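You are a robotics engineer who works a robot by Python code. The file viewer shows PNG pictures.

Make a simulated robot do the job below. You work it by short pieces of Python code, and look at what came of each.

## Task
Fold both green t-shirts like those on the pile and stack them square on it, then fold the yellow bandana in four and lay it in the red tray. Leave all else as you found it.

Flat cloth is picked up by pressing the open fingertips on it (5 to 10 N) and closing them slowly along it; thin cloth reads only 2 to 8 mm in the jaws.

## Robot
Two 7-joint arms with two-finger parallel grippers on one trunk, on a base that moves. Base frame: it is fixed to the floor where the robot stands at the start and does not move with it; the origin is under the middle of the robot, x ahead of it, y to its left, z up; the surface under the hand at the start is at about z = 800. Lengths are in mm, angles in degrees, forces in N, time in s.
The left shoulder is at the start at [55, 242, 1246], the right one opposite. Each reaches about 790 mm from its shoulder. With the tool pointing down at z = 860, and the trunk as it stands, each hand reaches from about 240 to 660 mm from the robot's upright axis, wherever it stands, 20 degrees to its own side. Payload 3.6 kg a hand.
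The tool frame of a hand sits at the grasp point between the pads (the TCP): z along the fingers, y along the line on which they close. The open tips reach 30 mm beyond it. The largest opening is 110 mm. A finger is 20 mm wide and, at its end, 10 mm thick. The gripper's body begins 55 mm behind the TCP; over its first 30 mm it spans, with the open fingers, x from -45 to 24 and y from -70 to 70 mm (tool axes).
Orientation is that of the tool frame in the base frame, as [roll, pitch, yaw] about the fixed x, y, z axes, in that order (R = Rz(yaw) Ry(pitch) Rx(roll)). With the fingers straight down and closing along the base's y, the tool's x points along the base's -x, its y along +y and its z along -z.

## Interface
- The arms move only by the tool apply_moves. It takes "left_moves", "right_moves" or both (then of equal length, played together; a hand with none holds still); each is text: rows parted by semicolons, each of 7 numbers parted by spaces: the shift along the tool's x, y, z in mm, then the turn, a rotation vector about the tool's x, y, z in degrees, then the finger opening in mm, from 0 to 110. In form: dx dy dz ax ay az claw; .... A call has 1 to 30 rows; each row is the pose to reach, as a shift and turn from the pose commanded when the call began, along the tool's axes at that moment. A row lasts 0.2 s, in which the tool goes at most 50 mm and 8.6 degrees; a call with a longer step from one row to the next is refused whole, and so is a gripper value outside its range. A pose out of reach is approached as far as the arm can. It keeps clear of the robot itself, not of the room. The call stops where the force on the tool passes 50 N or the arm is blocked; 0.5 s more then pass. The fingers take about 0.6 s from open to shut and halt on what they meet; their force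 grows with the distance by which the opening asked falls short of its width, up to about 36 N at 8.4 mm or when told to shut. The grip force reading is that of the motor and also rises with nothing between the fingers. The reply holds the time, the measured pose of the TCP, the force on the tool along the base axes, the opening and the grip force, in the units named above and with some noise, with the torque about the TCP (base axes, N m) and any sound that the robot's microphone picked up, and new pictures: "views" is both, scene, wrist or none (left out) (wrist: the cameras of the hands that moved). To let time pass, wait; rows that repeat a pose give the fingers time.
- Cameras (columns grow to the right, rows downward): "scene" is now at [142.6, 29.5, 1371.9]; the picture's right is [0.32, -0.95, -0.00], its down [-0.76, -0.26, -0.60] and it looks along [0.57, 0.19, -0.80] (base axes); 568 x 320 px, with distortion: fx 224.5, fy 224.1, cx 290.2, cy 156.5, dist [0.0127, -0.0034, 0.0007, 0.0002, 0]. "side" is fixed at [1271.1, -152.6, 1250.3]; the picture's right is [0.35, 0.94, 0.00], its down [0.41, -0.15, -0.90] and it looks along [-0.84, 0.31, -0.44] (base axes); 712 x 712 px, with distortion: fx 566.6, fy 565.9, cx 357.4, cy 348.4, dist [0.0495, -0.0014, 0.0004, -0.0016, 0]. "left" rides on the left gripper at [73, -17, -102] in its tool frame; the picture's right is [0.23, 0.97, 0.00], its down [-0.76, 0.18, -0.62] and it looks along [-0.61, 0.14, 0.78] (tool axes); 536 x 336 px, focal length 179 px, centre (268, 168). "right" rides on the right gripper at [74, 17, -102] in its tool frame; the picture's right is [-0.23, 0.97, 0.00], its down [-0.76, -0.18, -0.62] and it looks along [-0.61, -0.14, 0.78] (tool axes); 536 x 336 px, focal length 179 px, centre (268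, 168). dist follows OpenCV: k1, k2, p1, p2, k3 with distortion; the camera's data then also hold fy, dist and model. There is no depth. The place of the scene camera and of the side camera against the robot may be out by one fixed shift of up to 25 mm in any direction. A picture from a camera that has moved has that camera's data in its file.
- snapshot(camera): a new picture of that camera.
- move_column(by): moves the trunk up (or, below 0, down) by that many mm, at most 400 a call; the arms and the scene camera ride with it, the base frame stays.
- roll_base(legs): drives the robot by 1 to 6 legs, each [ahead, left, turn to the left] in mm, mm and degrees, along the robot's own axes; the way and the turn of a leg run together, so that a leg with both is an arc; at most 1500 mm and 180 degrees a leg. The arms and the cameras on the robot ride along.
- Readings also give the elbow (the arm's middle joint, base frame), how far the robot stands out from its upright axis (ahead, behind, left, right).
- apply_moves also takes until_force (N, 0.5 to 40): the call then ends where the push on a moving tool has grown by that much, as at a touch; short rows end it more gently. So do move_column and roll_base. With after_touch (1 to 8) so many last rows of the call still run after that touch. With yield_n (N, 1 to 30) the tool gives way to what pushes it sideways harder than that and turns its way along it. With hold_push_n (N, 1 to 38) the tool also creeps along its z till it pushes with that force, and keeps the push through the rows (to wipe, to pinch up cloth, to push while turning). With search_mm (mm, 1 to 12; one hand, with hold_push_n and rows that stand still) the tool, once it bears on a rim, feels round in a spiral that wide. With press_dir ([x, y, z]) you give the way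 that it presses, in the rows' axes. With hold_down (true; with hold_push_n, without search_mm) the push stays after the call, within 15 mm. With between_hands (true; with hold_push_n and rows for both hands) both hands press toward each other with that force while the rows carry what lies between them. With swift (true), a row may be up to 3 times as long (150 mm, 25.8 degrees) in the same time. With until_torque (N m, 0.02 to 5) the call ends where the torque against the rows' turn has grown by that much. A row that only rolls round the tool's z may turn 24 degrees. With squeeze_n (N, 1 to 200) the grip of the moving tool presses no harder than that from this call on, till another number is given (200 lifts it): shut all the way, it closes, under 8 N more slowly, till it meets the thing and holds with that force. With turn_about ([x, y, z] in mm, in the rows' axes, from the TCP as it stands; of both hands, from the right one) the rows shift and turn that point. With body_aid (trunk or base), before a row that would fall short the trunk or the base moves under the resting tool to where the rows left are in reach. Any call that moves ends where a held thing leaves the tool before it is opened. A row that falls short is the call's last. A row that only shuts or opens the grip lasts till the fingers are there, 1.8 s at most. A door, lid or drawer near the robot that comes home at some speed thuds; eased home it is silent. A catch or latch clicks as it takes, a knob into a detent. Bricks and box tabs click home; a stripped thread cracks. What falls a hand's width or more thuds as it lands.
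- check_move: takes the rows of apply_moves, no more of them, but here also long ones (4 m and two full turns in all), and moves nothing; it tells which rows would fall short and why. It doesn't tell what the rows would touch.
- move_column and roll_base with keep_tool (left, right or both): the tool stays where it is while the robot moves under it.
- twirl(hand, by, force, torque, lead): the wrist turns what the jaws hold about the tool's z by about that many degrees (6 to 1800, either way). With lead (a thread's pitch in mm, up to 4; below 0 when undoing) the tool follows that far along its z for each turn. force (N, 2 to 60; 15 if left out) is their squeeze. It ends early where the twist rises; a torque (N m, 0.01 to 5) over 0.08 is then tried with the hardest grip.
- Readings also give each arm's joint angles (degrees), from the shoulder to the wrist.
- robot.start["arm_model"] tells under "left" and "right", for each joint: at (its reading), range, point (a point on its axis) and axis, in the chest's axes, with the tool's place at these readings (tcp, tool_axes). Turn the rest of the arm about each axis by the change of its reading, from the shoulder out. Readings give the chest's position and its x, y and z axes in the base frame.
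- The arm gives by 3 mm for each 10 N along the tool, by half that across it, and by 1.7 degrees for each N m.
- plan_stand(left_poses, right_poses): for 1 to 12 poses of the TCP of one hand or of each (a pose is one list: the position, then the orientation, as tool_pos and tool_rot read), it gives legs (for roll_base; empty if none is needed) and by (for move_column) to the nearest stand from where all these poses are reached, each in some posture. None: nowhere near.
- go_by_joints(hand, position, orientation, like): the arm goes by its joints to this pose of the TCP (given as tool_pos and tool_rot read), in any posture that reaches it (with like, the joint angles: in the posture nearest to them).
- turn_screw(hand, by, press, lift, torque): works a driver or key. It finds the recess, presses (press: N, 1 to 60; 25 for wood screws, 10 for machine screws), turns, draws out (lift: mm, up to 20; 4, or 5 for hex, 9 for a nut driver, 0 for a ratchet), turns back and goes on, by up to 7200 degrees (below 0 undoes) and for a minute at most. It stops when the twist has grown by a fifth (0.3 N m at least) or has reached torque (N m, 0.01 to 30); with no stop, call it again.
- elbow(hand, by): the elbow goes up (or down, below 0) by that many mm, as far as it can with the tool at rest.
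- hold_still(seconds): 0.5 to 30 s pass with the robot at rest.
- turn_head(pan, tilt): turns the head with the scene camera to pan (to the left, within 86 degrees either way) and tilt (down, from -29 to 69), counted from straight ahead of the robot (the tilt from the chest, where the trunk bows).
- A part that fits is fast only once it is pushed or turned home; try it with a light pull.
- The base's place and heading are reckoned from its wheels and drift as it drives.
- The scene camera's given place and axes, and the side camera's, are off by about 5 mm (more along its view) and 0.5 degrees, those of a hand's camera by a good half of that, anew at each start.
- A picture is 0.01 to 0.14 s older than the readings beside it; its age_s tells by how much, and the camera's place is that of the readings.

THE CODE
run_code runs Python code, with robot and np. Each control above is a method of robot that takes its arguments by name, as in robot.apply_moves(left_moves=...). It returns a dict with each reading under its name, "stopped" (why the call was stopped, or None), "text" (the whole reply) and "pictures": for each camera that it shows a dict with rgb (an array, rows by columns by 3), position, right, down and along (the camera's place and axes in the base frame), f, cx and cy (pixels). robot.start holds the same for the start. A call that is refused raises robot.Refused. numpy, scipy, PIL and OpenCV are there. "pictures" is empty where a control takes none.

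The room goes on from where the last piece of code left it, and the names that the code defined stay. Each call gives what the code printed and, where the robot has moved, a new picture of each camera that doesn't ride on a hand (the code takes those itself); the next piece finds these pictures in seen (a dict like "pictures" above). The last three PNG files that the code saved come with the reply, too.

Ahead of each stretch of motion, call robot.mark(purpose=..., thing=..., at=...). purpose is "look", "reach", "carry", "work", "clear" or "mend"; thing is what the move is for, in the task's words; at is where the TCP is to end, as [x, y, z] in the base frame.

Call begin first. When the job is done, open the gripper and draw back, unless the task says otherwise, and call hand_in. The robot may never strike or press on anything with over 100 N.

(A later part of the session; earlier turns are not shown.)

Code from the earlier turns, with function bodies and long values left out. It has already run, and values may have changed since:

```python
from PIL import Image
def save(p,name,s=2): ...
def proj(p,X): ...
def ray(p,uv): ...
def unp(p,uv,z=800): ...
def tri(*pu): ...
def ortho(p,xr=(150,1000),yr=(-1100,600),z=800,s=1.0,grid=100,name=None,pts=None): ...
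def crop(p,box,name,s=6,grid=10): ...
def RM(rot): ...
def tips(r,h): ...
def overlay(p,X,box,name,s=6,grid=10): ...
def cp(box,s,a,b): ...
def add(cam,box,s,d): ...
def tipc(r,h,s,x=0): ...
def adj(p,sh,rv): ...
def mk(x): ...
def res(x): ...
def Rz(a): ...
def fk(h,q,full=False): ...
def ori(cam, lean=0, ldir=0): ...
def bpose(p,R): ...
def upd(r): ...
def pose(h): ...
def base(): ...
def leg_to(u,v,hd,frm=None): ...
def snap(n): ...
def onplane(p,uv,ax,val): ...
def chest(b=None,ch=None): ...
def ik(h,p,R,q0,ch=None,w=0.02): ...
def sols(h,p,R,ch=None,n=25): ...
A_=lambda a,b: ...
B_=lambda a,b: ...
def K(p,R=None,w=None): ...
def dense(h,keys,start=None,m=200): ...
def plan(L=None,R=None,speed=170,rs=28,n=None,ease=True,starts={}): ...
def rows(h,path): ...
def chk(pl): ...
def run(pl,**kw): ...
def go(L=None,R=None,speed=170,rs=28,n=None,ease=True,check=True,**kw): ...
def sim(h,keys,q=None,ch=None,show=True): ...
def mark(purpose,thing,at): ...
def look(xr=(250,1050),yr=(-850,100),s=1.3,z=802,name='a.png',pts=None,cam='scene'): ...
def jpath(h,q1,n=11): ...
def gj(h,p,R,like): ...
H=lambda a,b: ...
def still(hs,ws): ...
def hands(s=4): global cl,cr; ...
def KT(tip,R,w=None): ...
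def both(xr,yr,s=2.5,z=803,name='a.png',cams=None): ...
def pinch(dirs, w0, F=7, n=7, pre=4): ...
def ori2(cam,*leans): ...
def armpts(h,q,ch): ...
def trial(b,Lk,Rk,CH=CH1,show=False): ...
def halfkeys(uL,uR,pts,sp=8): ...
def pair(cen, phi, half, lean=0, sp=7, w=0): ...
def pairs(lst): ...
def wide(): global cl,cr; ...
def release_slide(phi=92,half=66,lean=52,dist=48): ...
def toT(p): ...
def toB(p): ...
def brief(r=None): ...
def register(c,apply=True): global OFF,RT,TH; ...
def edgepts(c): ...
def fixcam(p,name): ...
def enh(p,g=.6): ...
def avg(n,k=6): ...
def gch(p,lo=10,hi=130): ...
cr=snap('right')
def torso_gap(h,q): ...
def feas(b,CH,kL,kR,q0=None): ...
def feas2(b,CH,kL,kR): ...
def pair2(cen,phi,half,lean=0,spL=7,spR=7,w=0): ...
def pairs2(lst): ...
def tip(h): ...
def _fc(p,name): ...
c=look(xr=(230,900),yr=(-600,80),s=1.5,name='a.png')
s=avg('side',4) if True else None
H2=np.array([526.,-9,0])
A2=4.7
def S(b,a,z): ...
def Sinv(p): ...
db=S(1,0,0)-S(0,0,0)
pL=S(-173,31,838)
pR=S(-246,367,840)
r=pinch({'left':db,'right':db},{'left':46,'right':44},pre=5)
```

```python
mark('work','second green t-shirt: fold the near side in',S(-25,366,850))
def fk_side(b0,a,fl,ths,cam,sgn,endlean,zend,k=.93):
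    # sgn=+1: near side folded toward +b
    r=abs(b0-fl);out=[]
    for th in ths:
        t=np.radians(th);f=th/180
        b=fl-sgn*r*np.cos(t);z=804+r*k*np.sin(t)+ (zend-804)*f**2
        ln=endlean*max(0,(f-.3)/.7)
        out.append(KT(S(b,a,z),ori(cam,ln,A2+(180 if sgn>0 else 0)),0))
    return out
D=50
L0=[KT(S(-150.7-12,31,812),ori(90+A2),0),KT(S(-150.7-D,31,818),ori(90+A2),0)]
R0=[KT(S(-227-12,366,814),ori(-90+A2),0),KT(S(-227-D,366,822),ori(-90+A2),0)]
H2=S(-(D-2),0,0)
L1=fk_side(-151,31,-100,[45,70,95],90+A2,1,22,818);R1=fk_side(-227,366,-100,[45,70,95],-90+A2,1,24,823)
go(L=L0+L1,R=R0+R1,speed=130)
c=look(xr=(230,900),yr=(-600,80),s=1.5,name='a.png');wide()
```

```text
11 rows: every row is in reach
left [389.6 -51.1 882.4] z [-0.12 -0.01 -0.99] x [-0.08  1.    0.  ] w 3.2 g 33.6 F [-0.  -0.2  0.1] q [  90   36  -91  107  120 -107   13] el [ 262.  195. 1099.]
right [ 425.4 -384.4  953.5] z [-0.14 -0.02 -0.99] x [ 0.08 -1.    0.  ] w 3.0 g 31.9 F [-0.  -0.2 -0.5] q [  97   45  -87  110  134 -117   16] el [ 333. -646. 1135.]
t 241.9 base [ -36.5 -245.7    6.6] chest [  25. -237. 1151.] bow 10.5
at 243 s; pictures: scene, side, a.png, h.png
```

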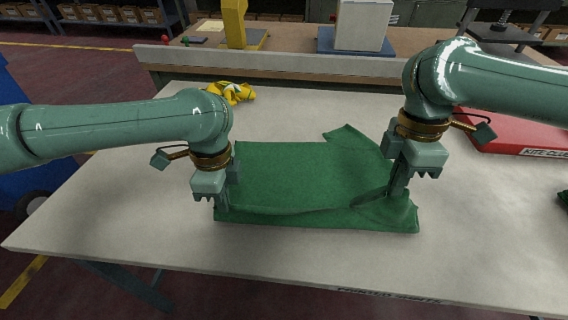

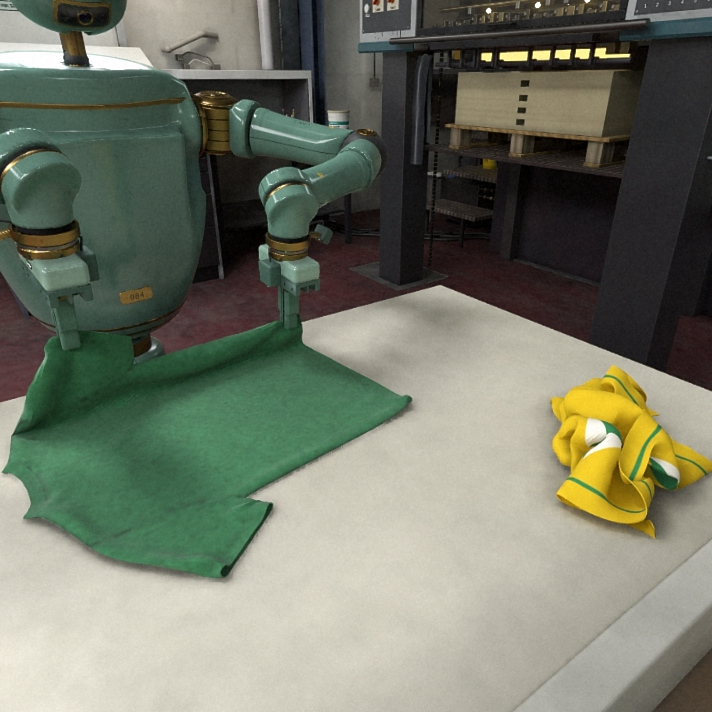

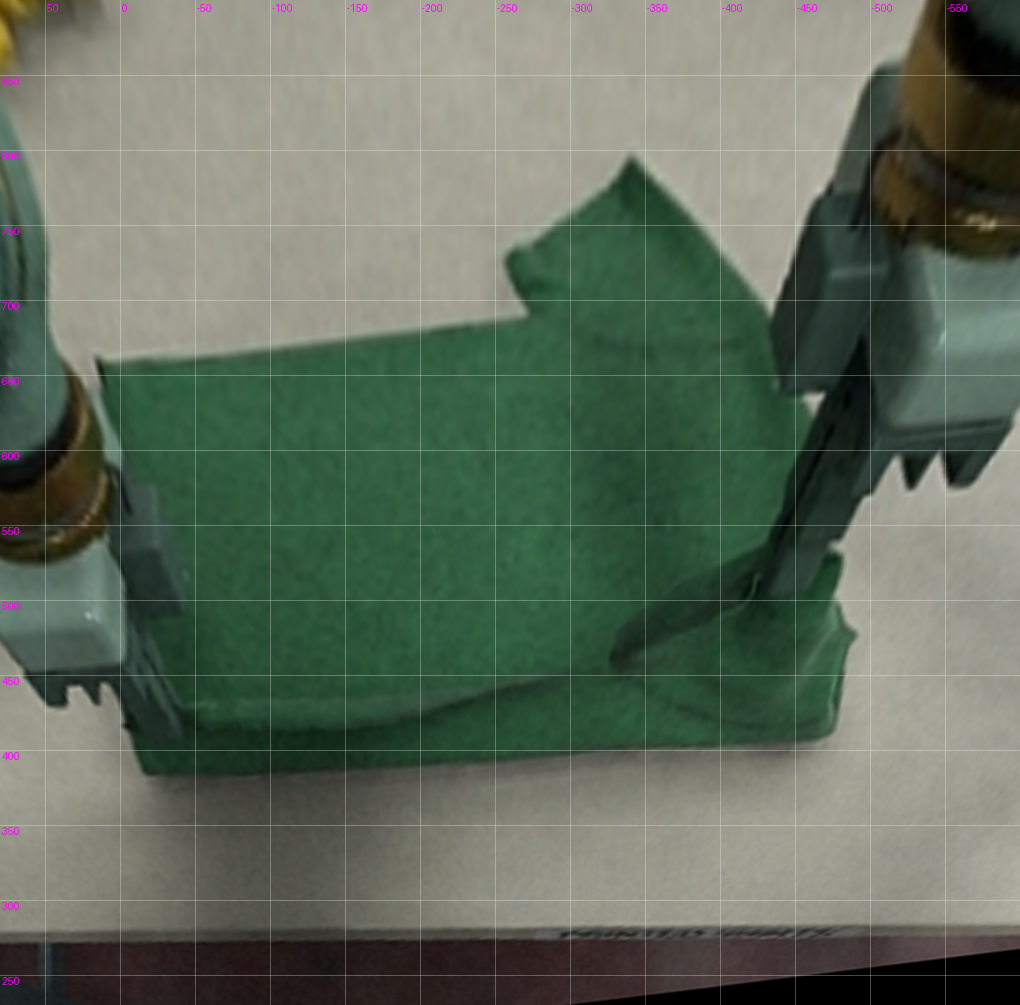

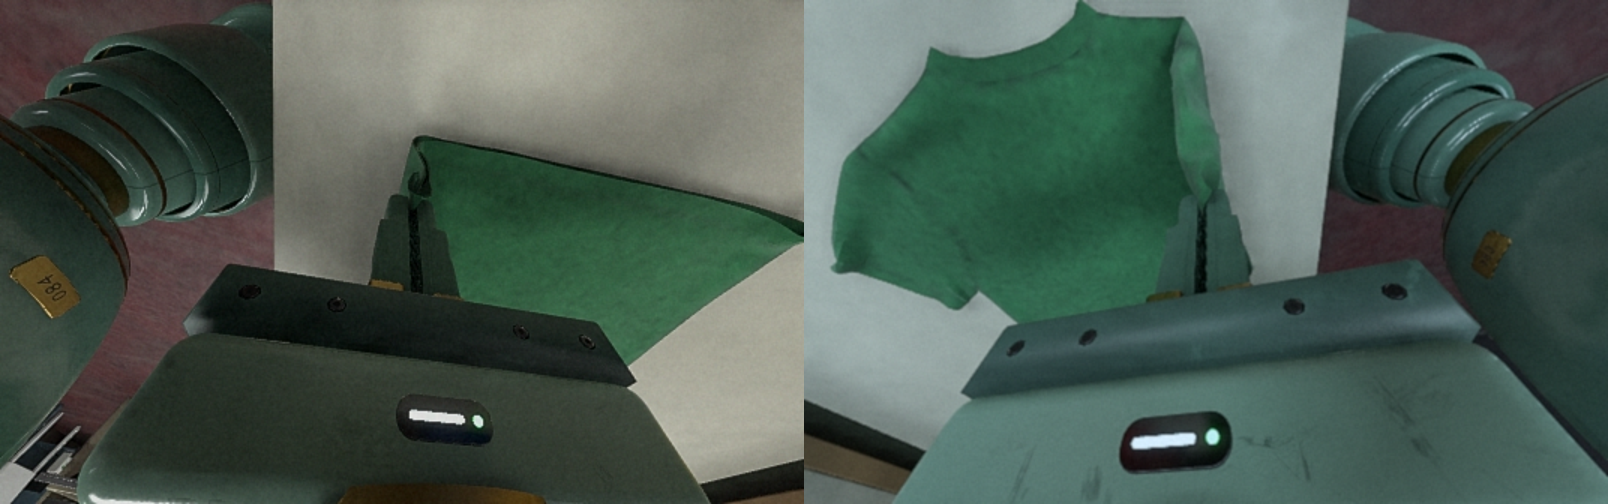

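```python
H2=np.array([481.,-4,0]);A2=5.9
print(Sinv(tip('left')),Sinv(tip('right')))
aL=Sinv(tip('left'))[1];aR=Sinv(tip('right'))[1]
L1=fk_side(-151,aL-2,-101,[125,150,168],90+A2,1,22,812);R1=fk_side(-227,aR-2,-100,[125,150,172],-90+A2,1,24,812)
for k in L1+R1: print(Sinv(k[0]+30*k[1][:,2]),(k[0]+30*k[1][:,2])[2].round())
go(L=L1,R=R1,speed=130)
c=look(xr=(230,900),yr=(-600,80),s=1.5,name='a.png');wide()
```

```text
[-99.5  37.3] [-98.6 372.7]
[-72.3  35.3] 846.0
[-57.7  35.3] 833.0
[-52.1  35.3] 821.0
[-27.2 370.7] 905.0
[ 10.  370.7] 869.0
[ 25.8 370.7] 828.0
8 rows: every row is in reach
left [442.7 -43.2 848.6] z [-0.34 -0.04 -0.94] x [-0.1   0.99 -0.  ] w 3.2 g 33.8 F [0.3 0.  0.1] q [  87   26  -91   78  133 -114   -2] el [ 288.  148. 1080.]
right [ 556.7 -368.7  856.2] z [-0.38 -0.03 -0.93] x [ 0.1 -1.  -0. ] w 3.0 g 32.5 F [-0.3 -0.4 -0.3] q [  87   16  -85   43  136 -126  -17] el [ 376. -497. 1080.]
t 244.7 base [ -36.5 -245.7    6.6] chest [  26. -237. 1151.] bow 10.5
at 245 s; pictures: scene, side, a.png, h.png
```

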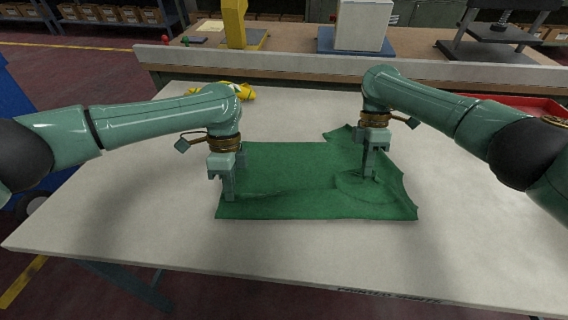

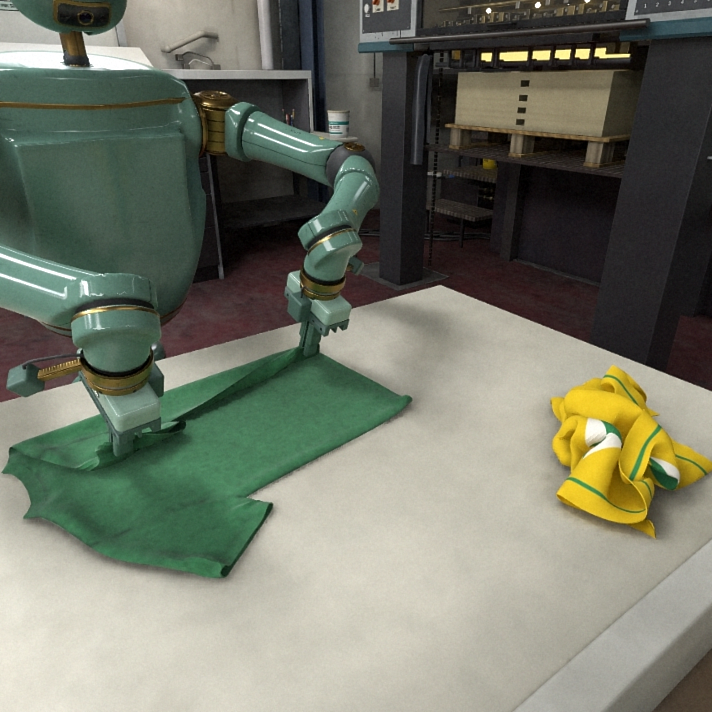

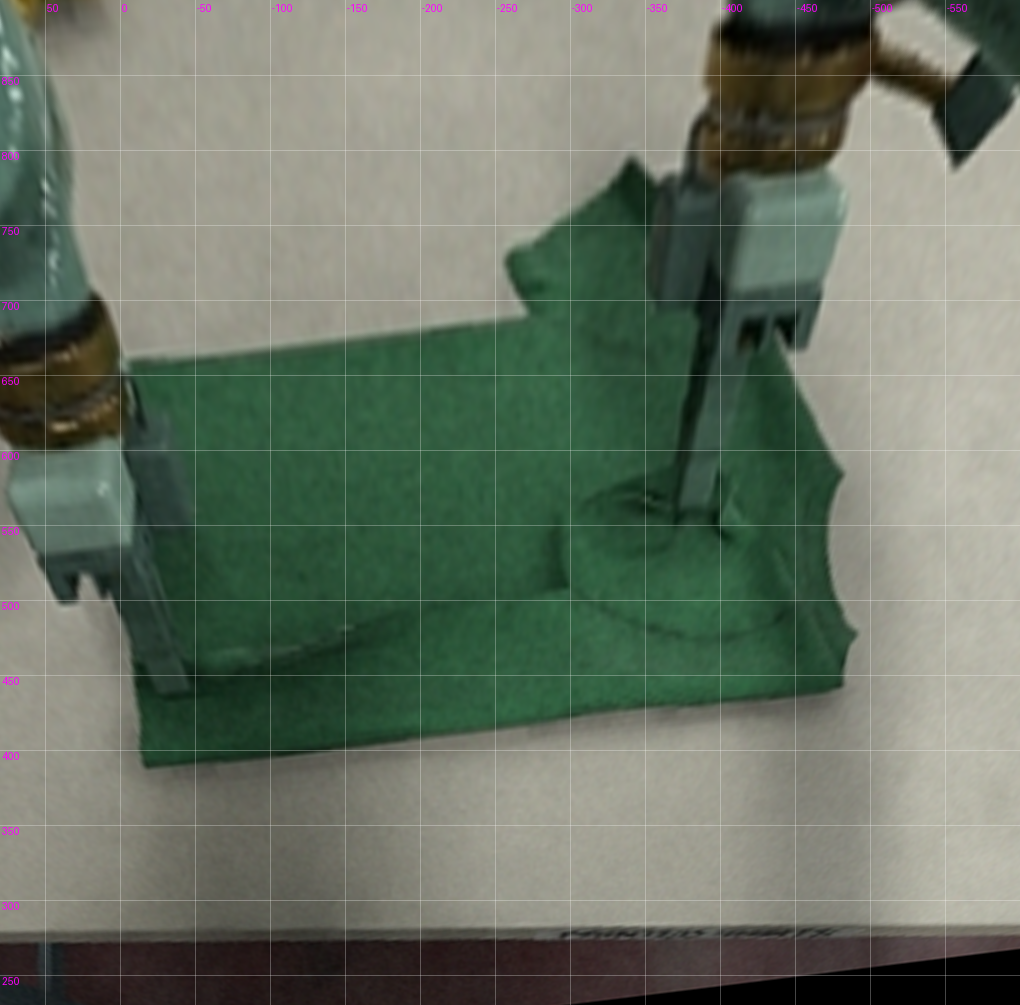

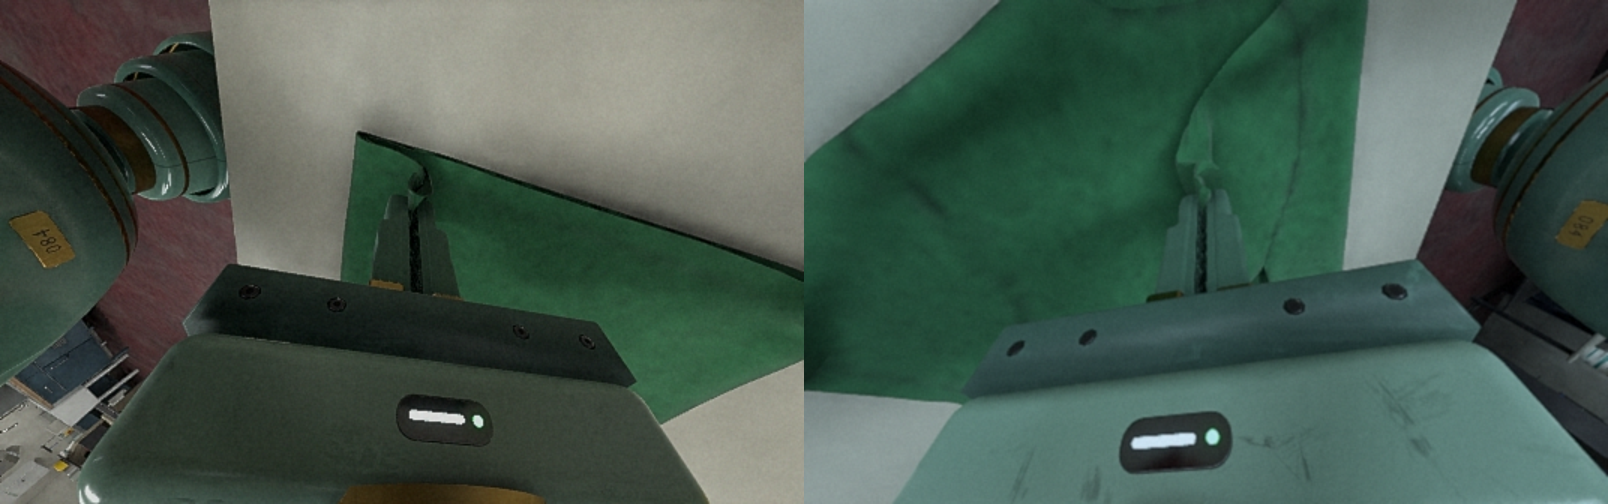

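```python
mark('clear','second green t-shirt: let go of the near flap',S(50,370,900))
cL=90+A2;cR=-90+A2;bk=A2+180
L=[KT(S(-54,35,817),ori(cL,22,bk),0),KT(S(-52,35,820),ori(cL,22,bk),26),KT(S(-44,35,830),ori(cL,18,bk),28),KT(S(-18,35,836),ori(cL,10,bk),32),KT(S(10,33,885),ori(cL),46)]
R=[KT(S(18,371,821),ori(cR,24,bk),0),KT(S(20,371,824),ori(cR,24,bk),26),KT(S(28,371,834),ori(cR,20,bk),28),KT(S(54,371,840),ori(cR,10,bk),32),KT(S(90,362,885),ori(cR),46)]
go(L=L,R=R,speed=120)
c=look(xr=(330,900),yr=(-560,60),s=1.7,name='a.png');wide()
```

```text
7 rows: every row is in reach
left [494.4 -36.2 915.2] z [-0.  0. -1.] x [-0.1   0.99  0.  ] w 46.7 g 0.0 F [ 0.2 -0.6 -0.2] q [  93   30  -87   86  118 -108    0] el [ 286.  165. 1113.]
right [ 607.2 -355.2  915. ] z [ 0. -0. -1.] x [ 0.1  -0.99  0.01] w 46.7 g 0.0 F [ 0.1 -0.1 -0.6] q [  92   22  -81   60  116 -111  -17] el [ 377. -531. 1106.]
t 247.0 base [ -36.4 -245.7    6.6] chest [  25. -237. 1151.] bow 10.5
at 247 s; pictures: scene, side, a.png, h.png
```

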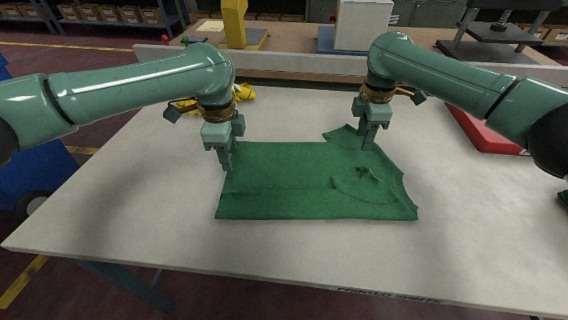

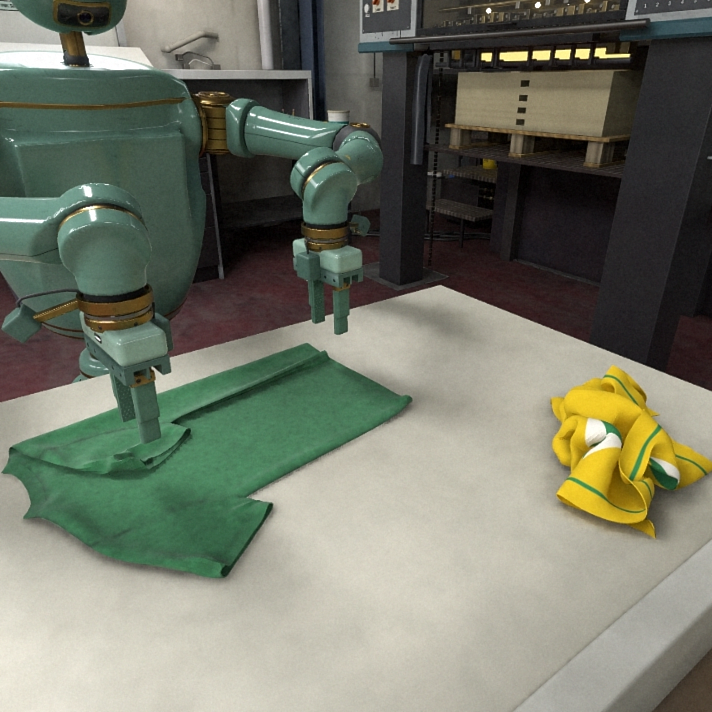

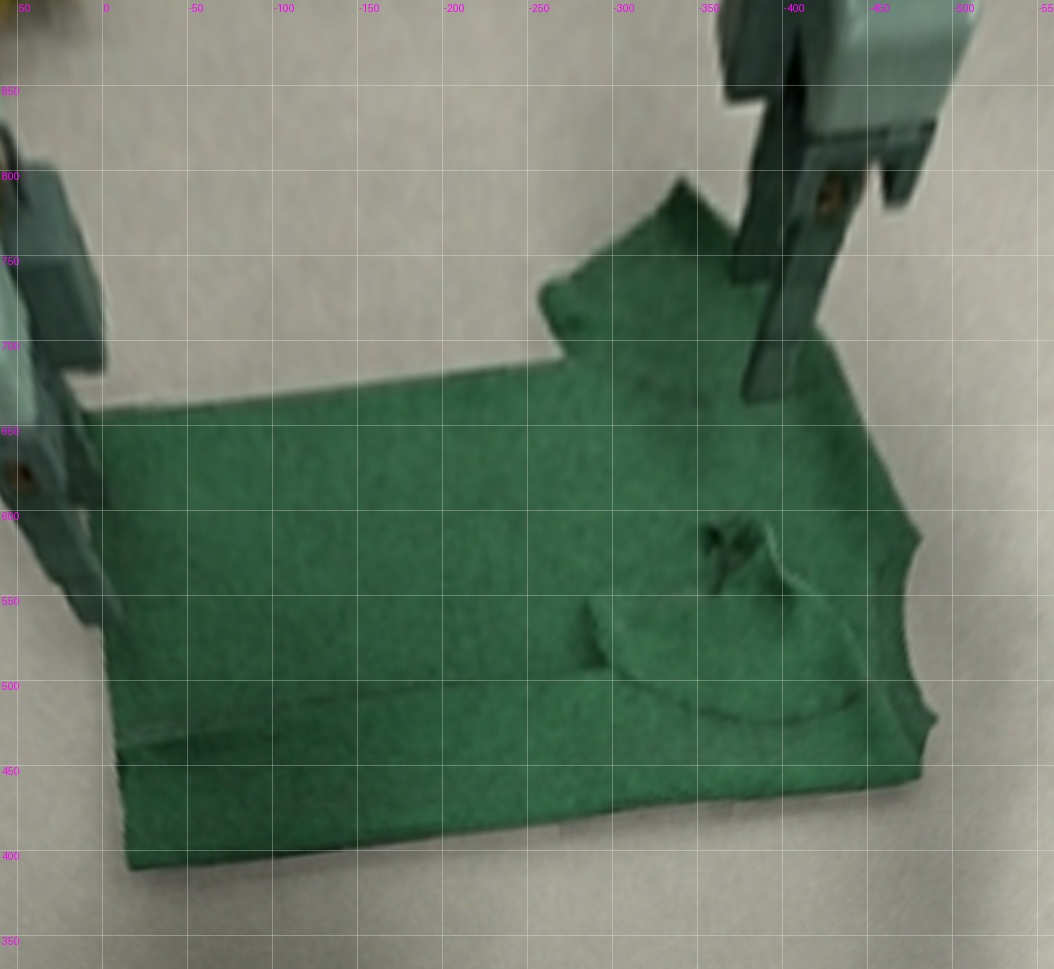

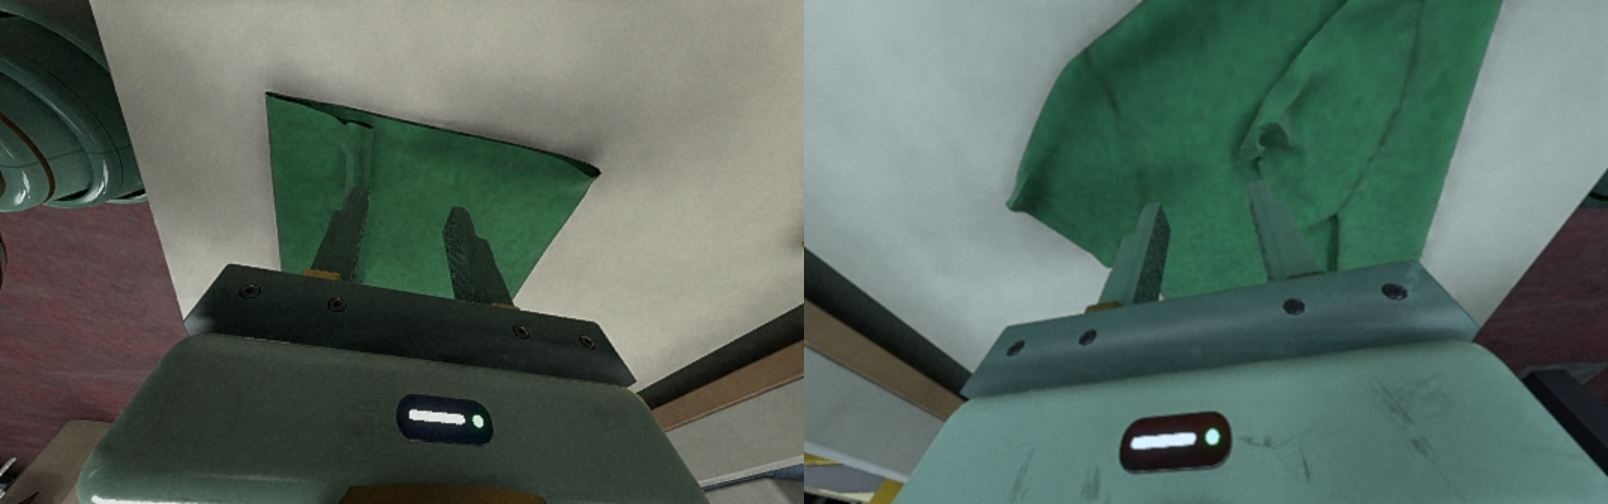

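```python
mark('reach','second green t-shirt: far hem corner and sleeve end',[775,-338,840])
r=upd(robot.roll_base(legs=[leg_to(108,-226,6.4)]));brief(r)
c=snap('scene');register(c)
c=look(xr=(330,900),yr=(-560,60),s=1.7,name='a.png');print(base());hands()
both([(560,760),(660,860)],[(-120,80),(-450,-230)],s=3,name='b.png')
```

```text
left [643.4 -17.7 914.7] z [-0.  0. -1.] x [-0.1  1.   0. ] w 46.7 g 0.0 F [ 0.4 -0.2  0. ] q [  93   30  -87   86  118 -108    0] el [ 434.  184. 1113.]
right [ 754.3 -336.9  914.7] z [ 0. -0. -1.] x [ 0.1  -1.    0.01] w 46.7 g 0.0 F [ 0.7 -0.2 -0.6] q [  92   22  -81   60  116 -111  -17] el [ 523. -513. 1106.]
t 249.8 base [ 106.2 -224.4    6. ] chest [ 173. -216. 1151.] bow 10.5
reg [ 0.19  0.62 -0.21] {'near': (0, 0.0), 'far': (29, -0.0), 'left': (22, 0.0), 'right': (0, 0.0)}
[ 105.57 -224.13    5.77]
at 250 s; pictures: scene, side, a.png, h.png, b.png
```

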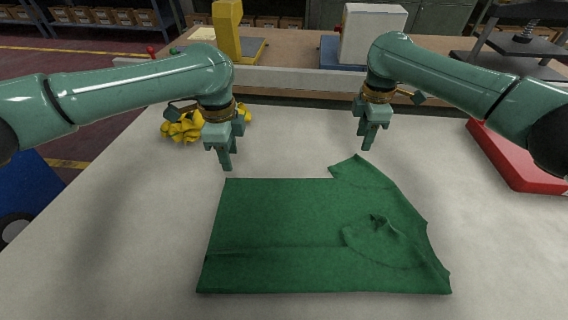

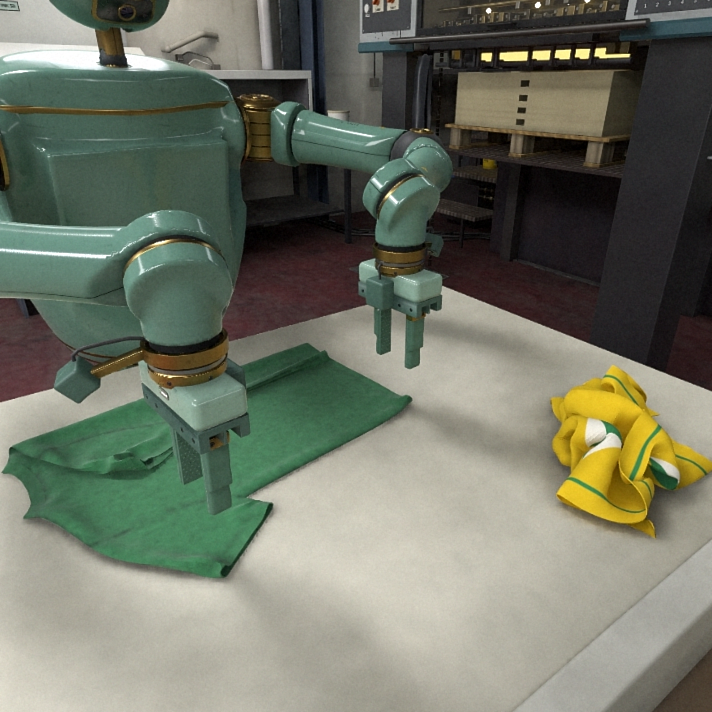

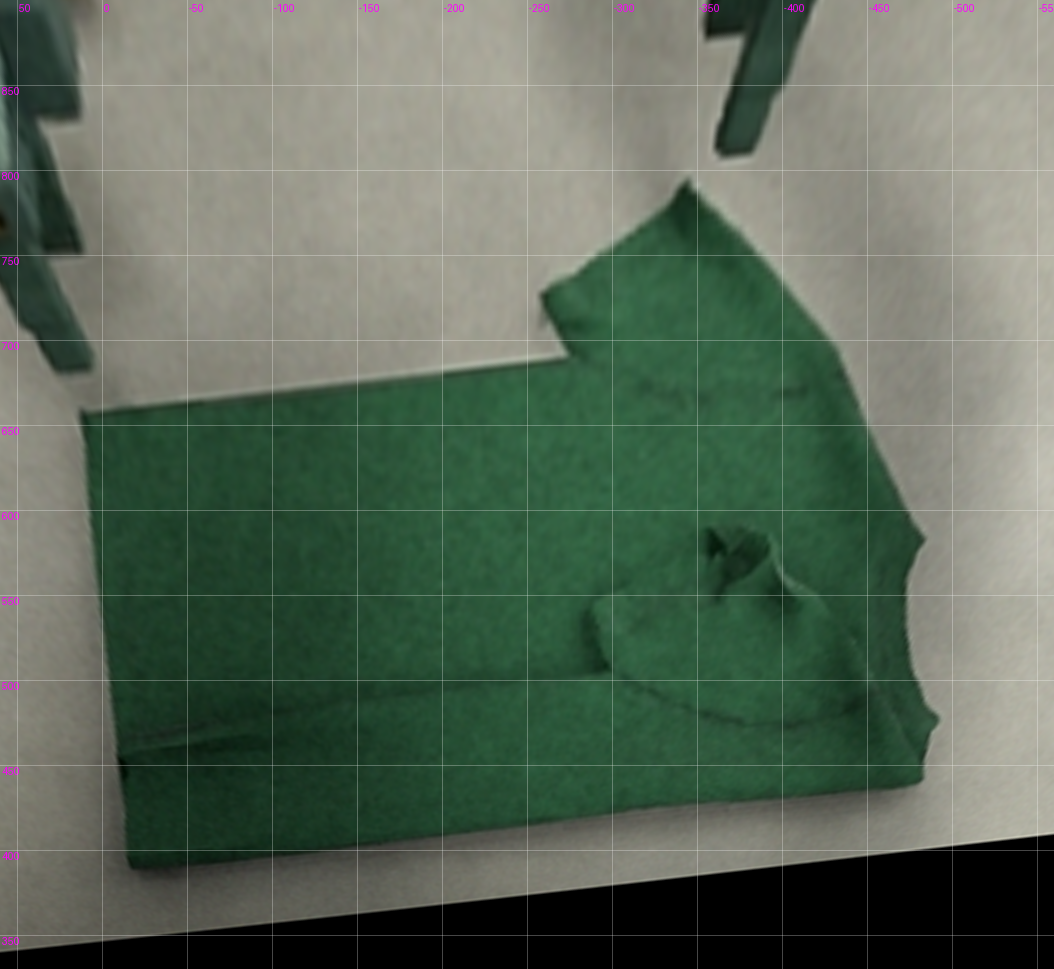

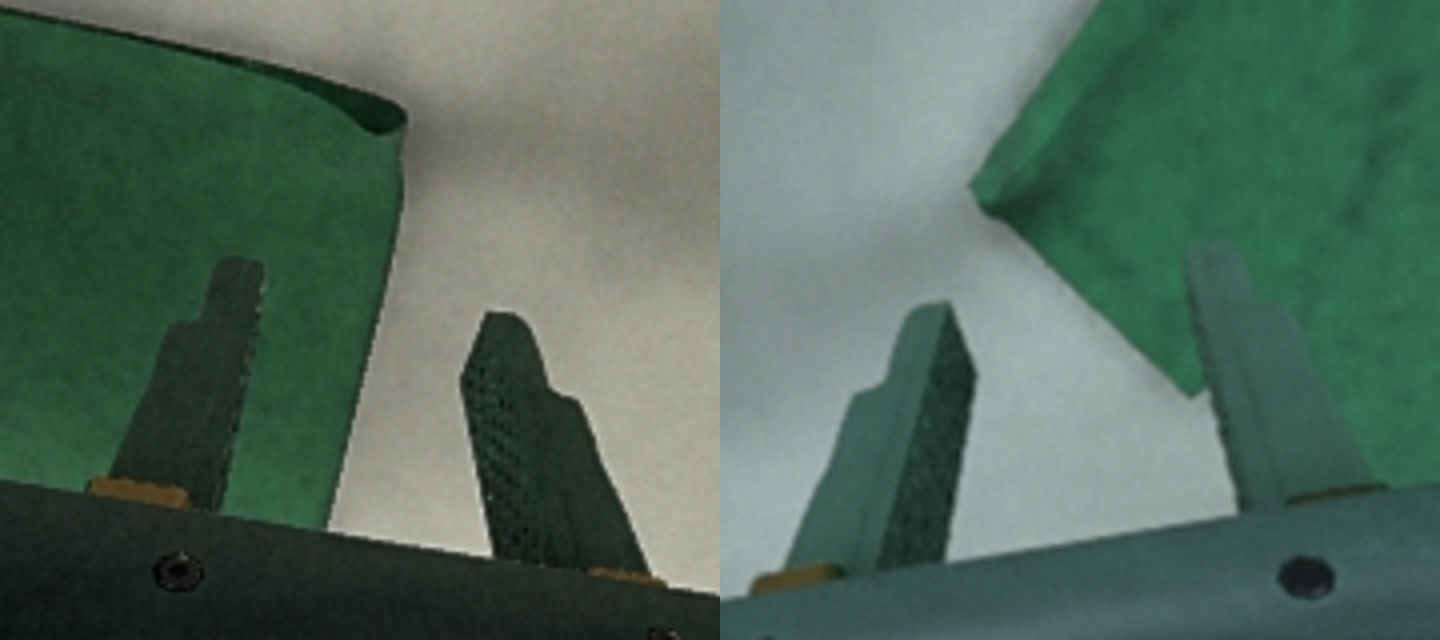

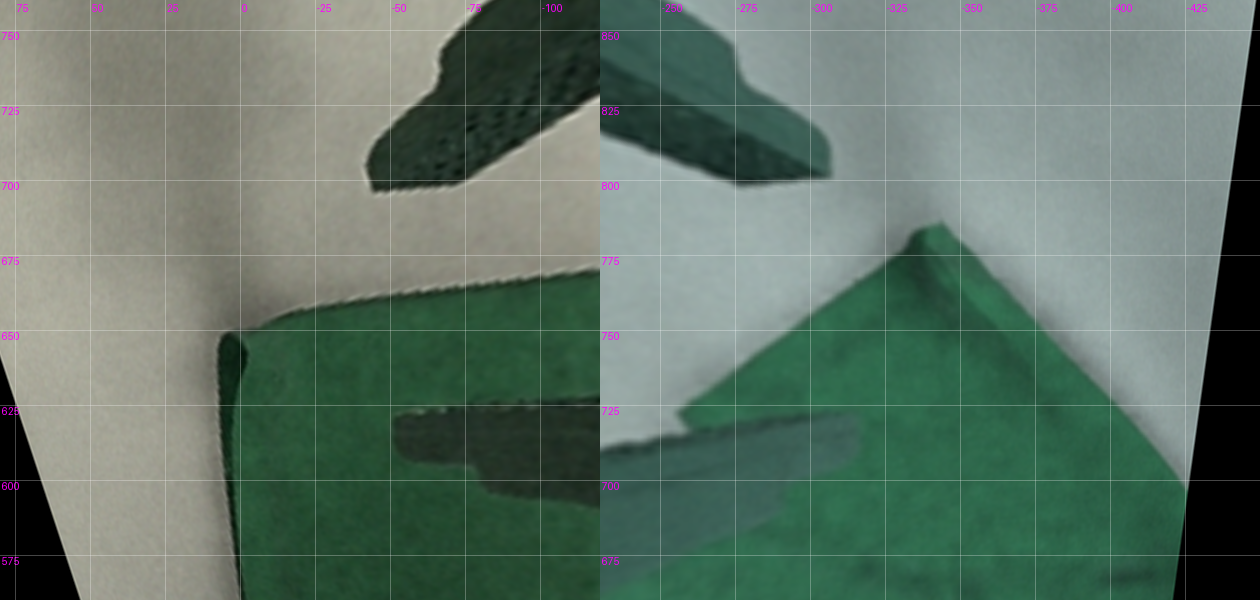

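```python
db=S(1,0,0)-S(0,0,0)
go(L=[K([647,-17,838],ori(90+A2),46)],R=[K([770,-340,838],ori(-90+A2),46)],speed=130)
r=pinch({'left':-db,'right':-db},46,pre=5)
hands();print(Sinv(tip('left')),Sinv(tip('right')),tip('left'),tip('right'))
```

```text
4 rows: every row is in reach
left [646.3 -17.2 838.4] z [-0.  0. -1.] x [-0.1   0.99  0.  ] w 46.7 g 0.0 F [ 0.3 -0.6 -0.1] q [  84   28  -87   80  108 -101   -6] el [ 432.  172. 1068.]
right [ 769.6 -339.7  838.3] z [ 0. -0. -1.] x [ 0.1  -0.99  0.  ] w 46.7 g 0.0 F [ 0.1 -0.1 -0.2] q [  85   15  -80   44  106 -101  -30] el [ 518. -479. 1069.]
t 251.1 base [ 105.3 -224.3    5.8] chest [ 172. -217. 1151.] bow 10.5
left [625.8 -20.2 833.3] z [ 0.01  0.   -1.  ] x [-0.1   0.99  0.  ] w 3.0 g 36.4 F [ 1.7 -0.7  6.9] q [  83   30  -88   86  106 -100   -2] el [ 424.  183. 1065.]
right [ 749.1 -342.4  834.2] z [ 0.01  0.   -1.  ] x [ 0.1  -0.99 -0.  ] w 3.0 g 36.0 F [1.7 0.3 6.5] q [  83   20  -80   56  106 -101  -24] el [ 512. -507. 1063.]
t 254.0 base [ 105.4 -224.3    5.8] chest [ 171. -217. 1151.] bow 10.4
[142.5  31. ] [232.1 364.1] [625.92 -20.17 803.3 ] [ 749.29 -342.31  804.2 ]
at 254 s; pictures: scene, side, h.png
```

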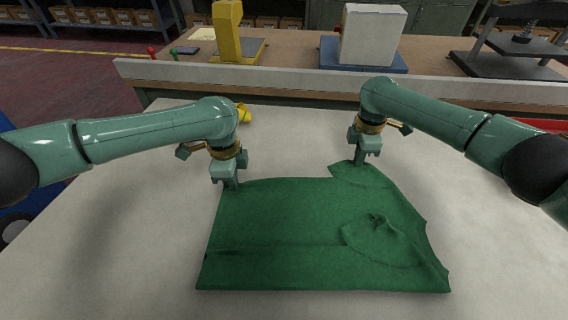

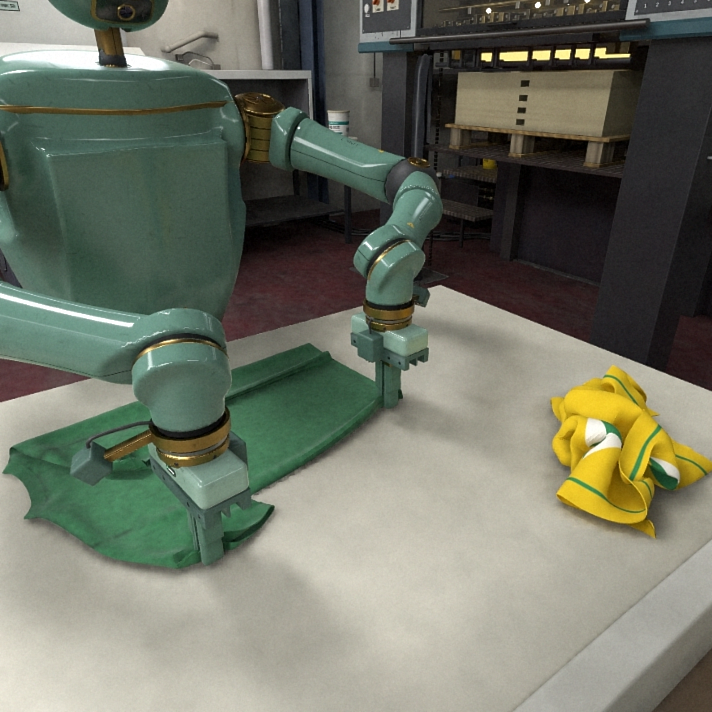

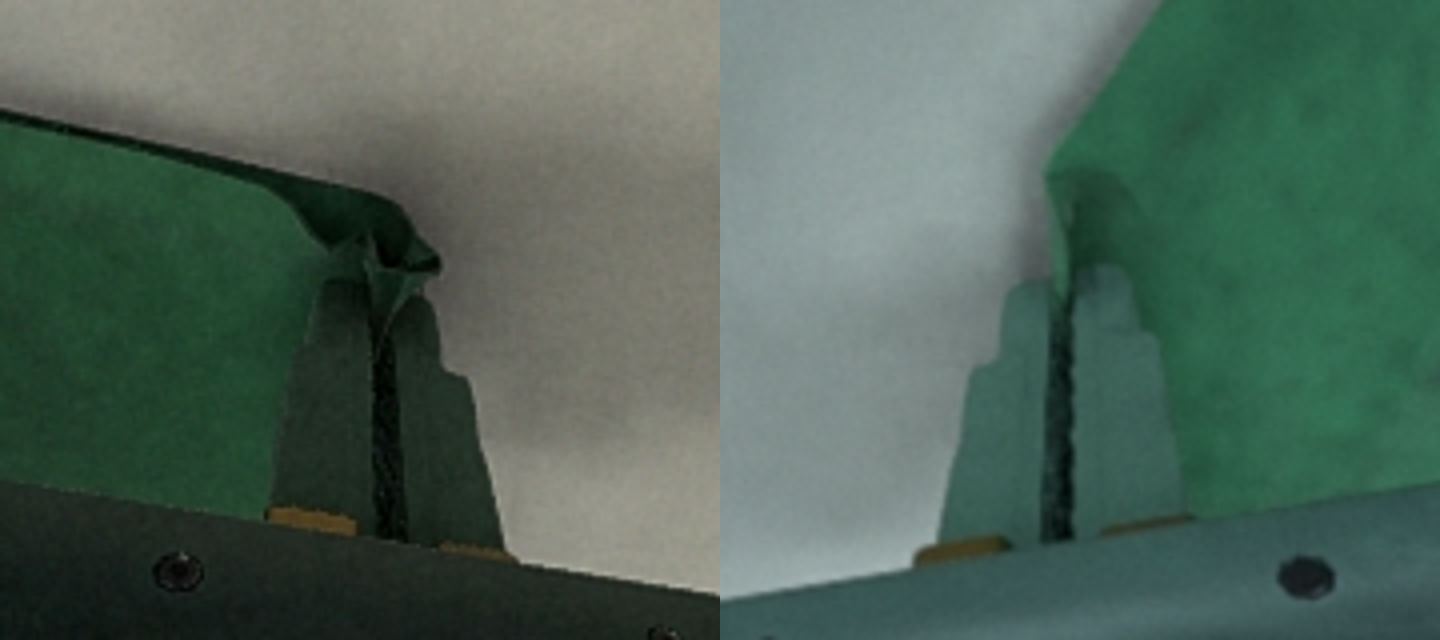

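```python
mark('work','second green t-shirt: fold the far side in',S(-6,364,855))
L1=fk_side(142.5,31,105,[30,60,90,120,148,168],90+A2,-1,20,813);R1=fk_side(232,364,112,[25,55,90,122,150,172],-90+A2,-1,24,816)
go(L=L1,R=R1,speed=150)
print(Sinv(tip('left')),Sinv(tip('right')),tip('left'),tip('right'))
c=look(xr=(330,900),yr=(-560,60),s=1.7,name='a.png');wide()
```

```text
14 rows: every row is in reach
left [542.6 -27.8 844.5] z [ 0.3   0.03 -0.95] x [-0.1   0.99 -0.  ] w 3.0 g 35.7 F [-0.3 -0.   0.2] q [ 81  42 -92 121  82 -99  23] el [ 383.  235. 1062.]
right [ 499.3 -368.6  856.4] z [ 0.37  0.03 -0.93] x [ 0.1  -0.99  0.01] w 3.0 g 35.3 F [-0.  -0.1 -0.2] q [  76   52  -94  141   75 -107   35] el [ 432. -663. 1058.]
t 257.3 base [ 105.3 -224.3    5.8] chest [ 172. -217. 1151.] bow 10.5
[67.9 30.1] [ -8.  364.7] [551.61 -26.93 815.9 ] [ 510.51 -367.62  828.59]
at 259 s; pictures: scene, side, a.png, h.png
```

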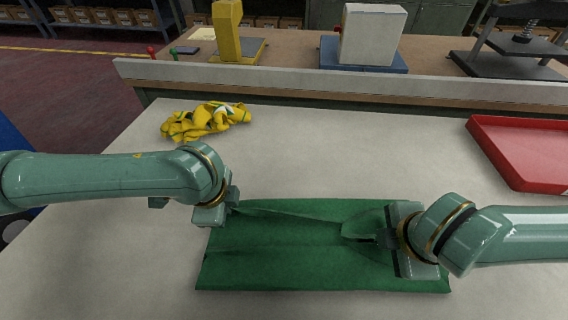

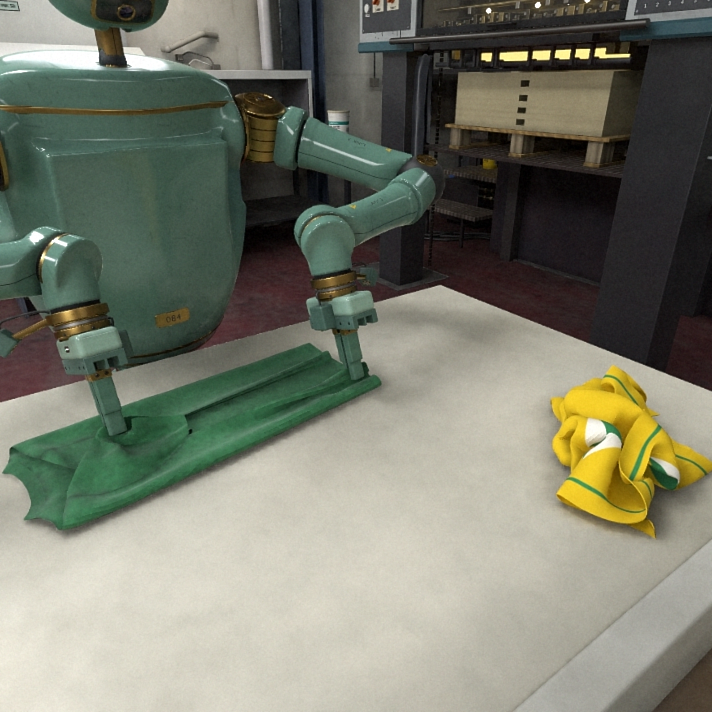

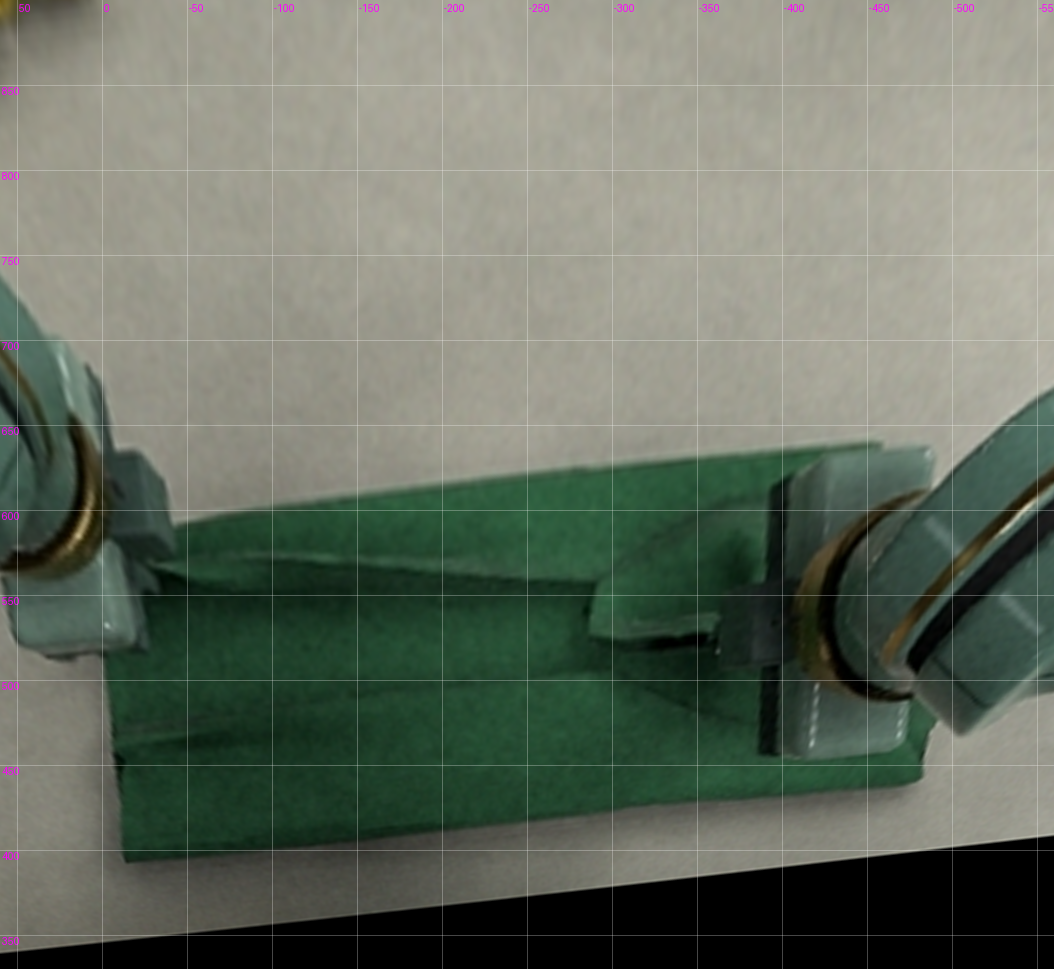

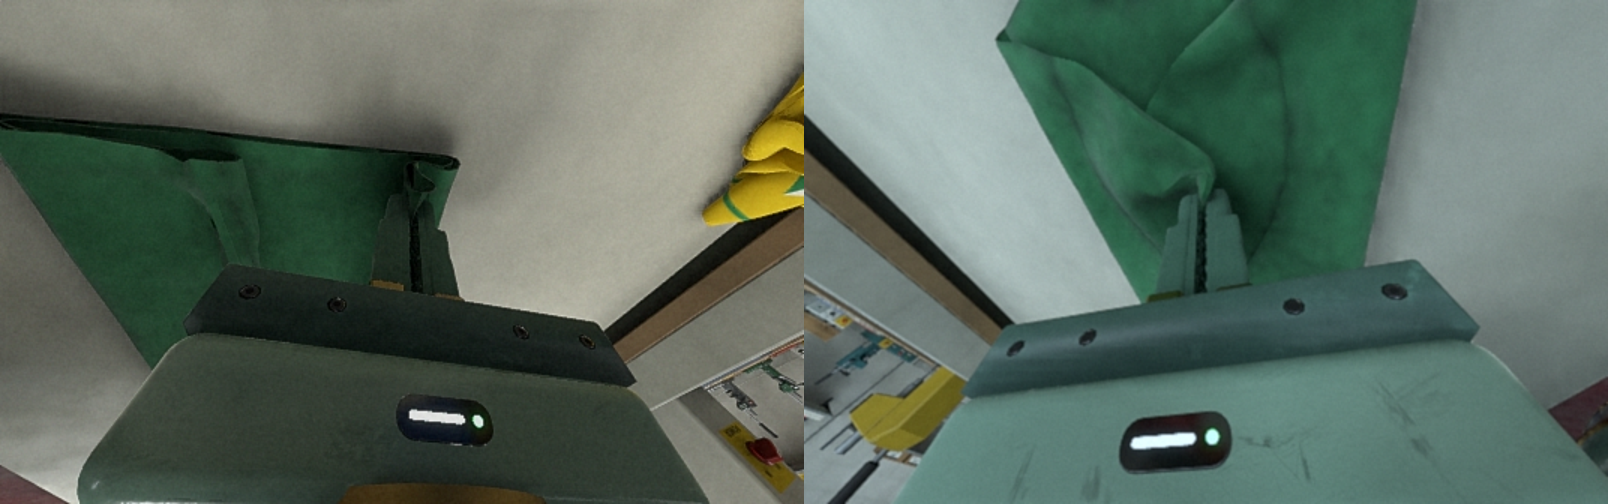

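```python
mark('clear','second green t-shirt: let go of the far flap',S(-60,330,930))
L=[KT(S(66,30,815),ori(cL,22,A2),0),KT(S(64,30,818),ori(cL,22,A2),26),KT(S(57,30,828),ori(cL,18,A2),28),KT(S(30,30,833),ori(cL,10,A2),32),KT(S(15,30,890),ori(cL),46)]
R=[KT(S(-15,365,824),ori(cR,24,A2),0),KT(S(-17,365,827),ori(cR,24,A2),26),KT(S(-24,365,837),ori(cR,20,A2),28),KT(S(-48,365,842),ori(cR,12,A2),32),KT(S(-55,355,900),ori(cR),46)]
go(L=L,R=R,speed=120)
c=look(xr=(330,900),yr=(-560,60),s=1.7,name='a.png');wide()
```

```text
7 rows: every row is in reach
left [499.1 -32.4 920. ] z [ 0.01  0.   -1.  ] x [-0.1   0.99  0.  ] w 46.2 g 0.0 F [ 0.4  0.  -0.2] q [  95   42  -91  123  118 -107   25] el [ 395.  238. 1122.]
right [ 463.4 -362.9  930.6] z [ 0.  0. -1.] x [ 0.11 -0.99 -0.  ] w 47.0 g 0.1 F [ 0.3 -0.2 -0.5] q [  93   50  -89  139  119 -110   34] el [ 457. -654. 1121.]
t 261.0 base [ 105.3 -224.3    5.8] chest [ 172. -217. 1151.] bow 10.5
at 261 s; pictures: scene, side, a.png, h.png
```

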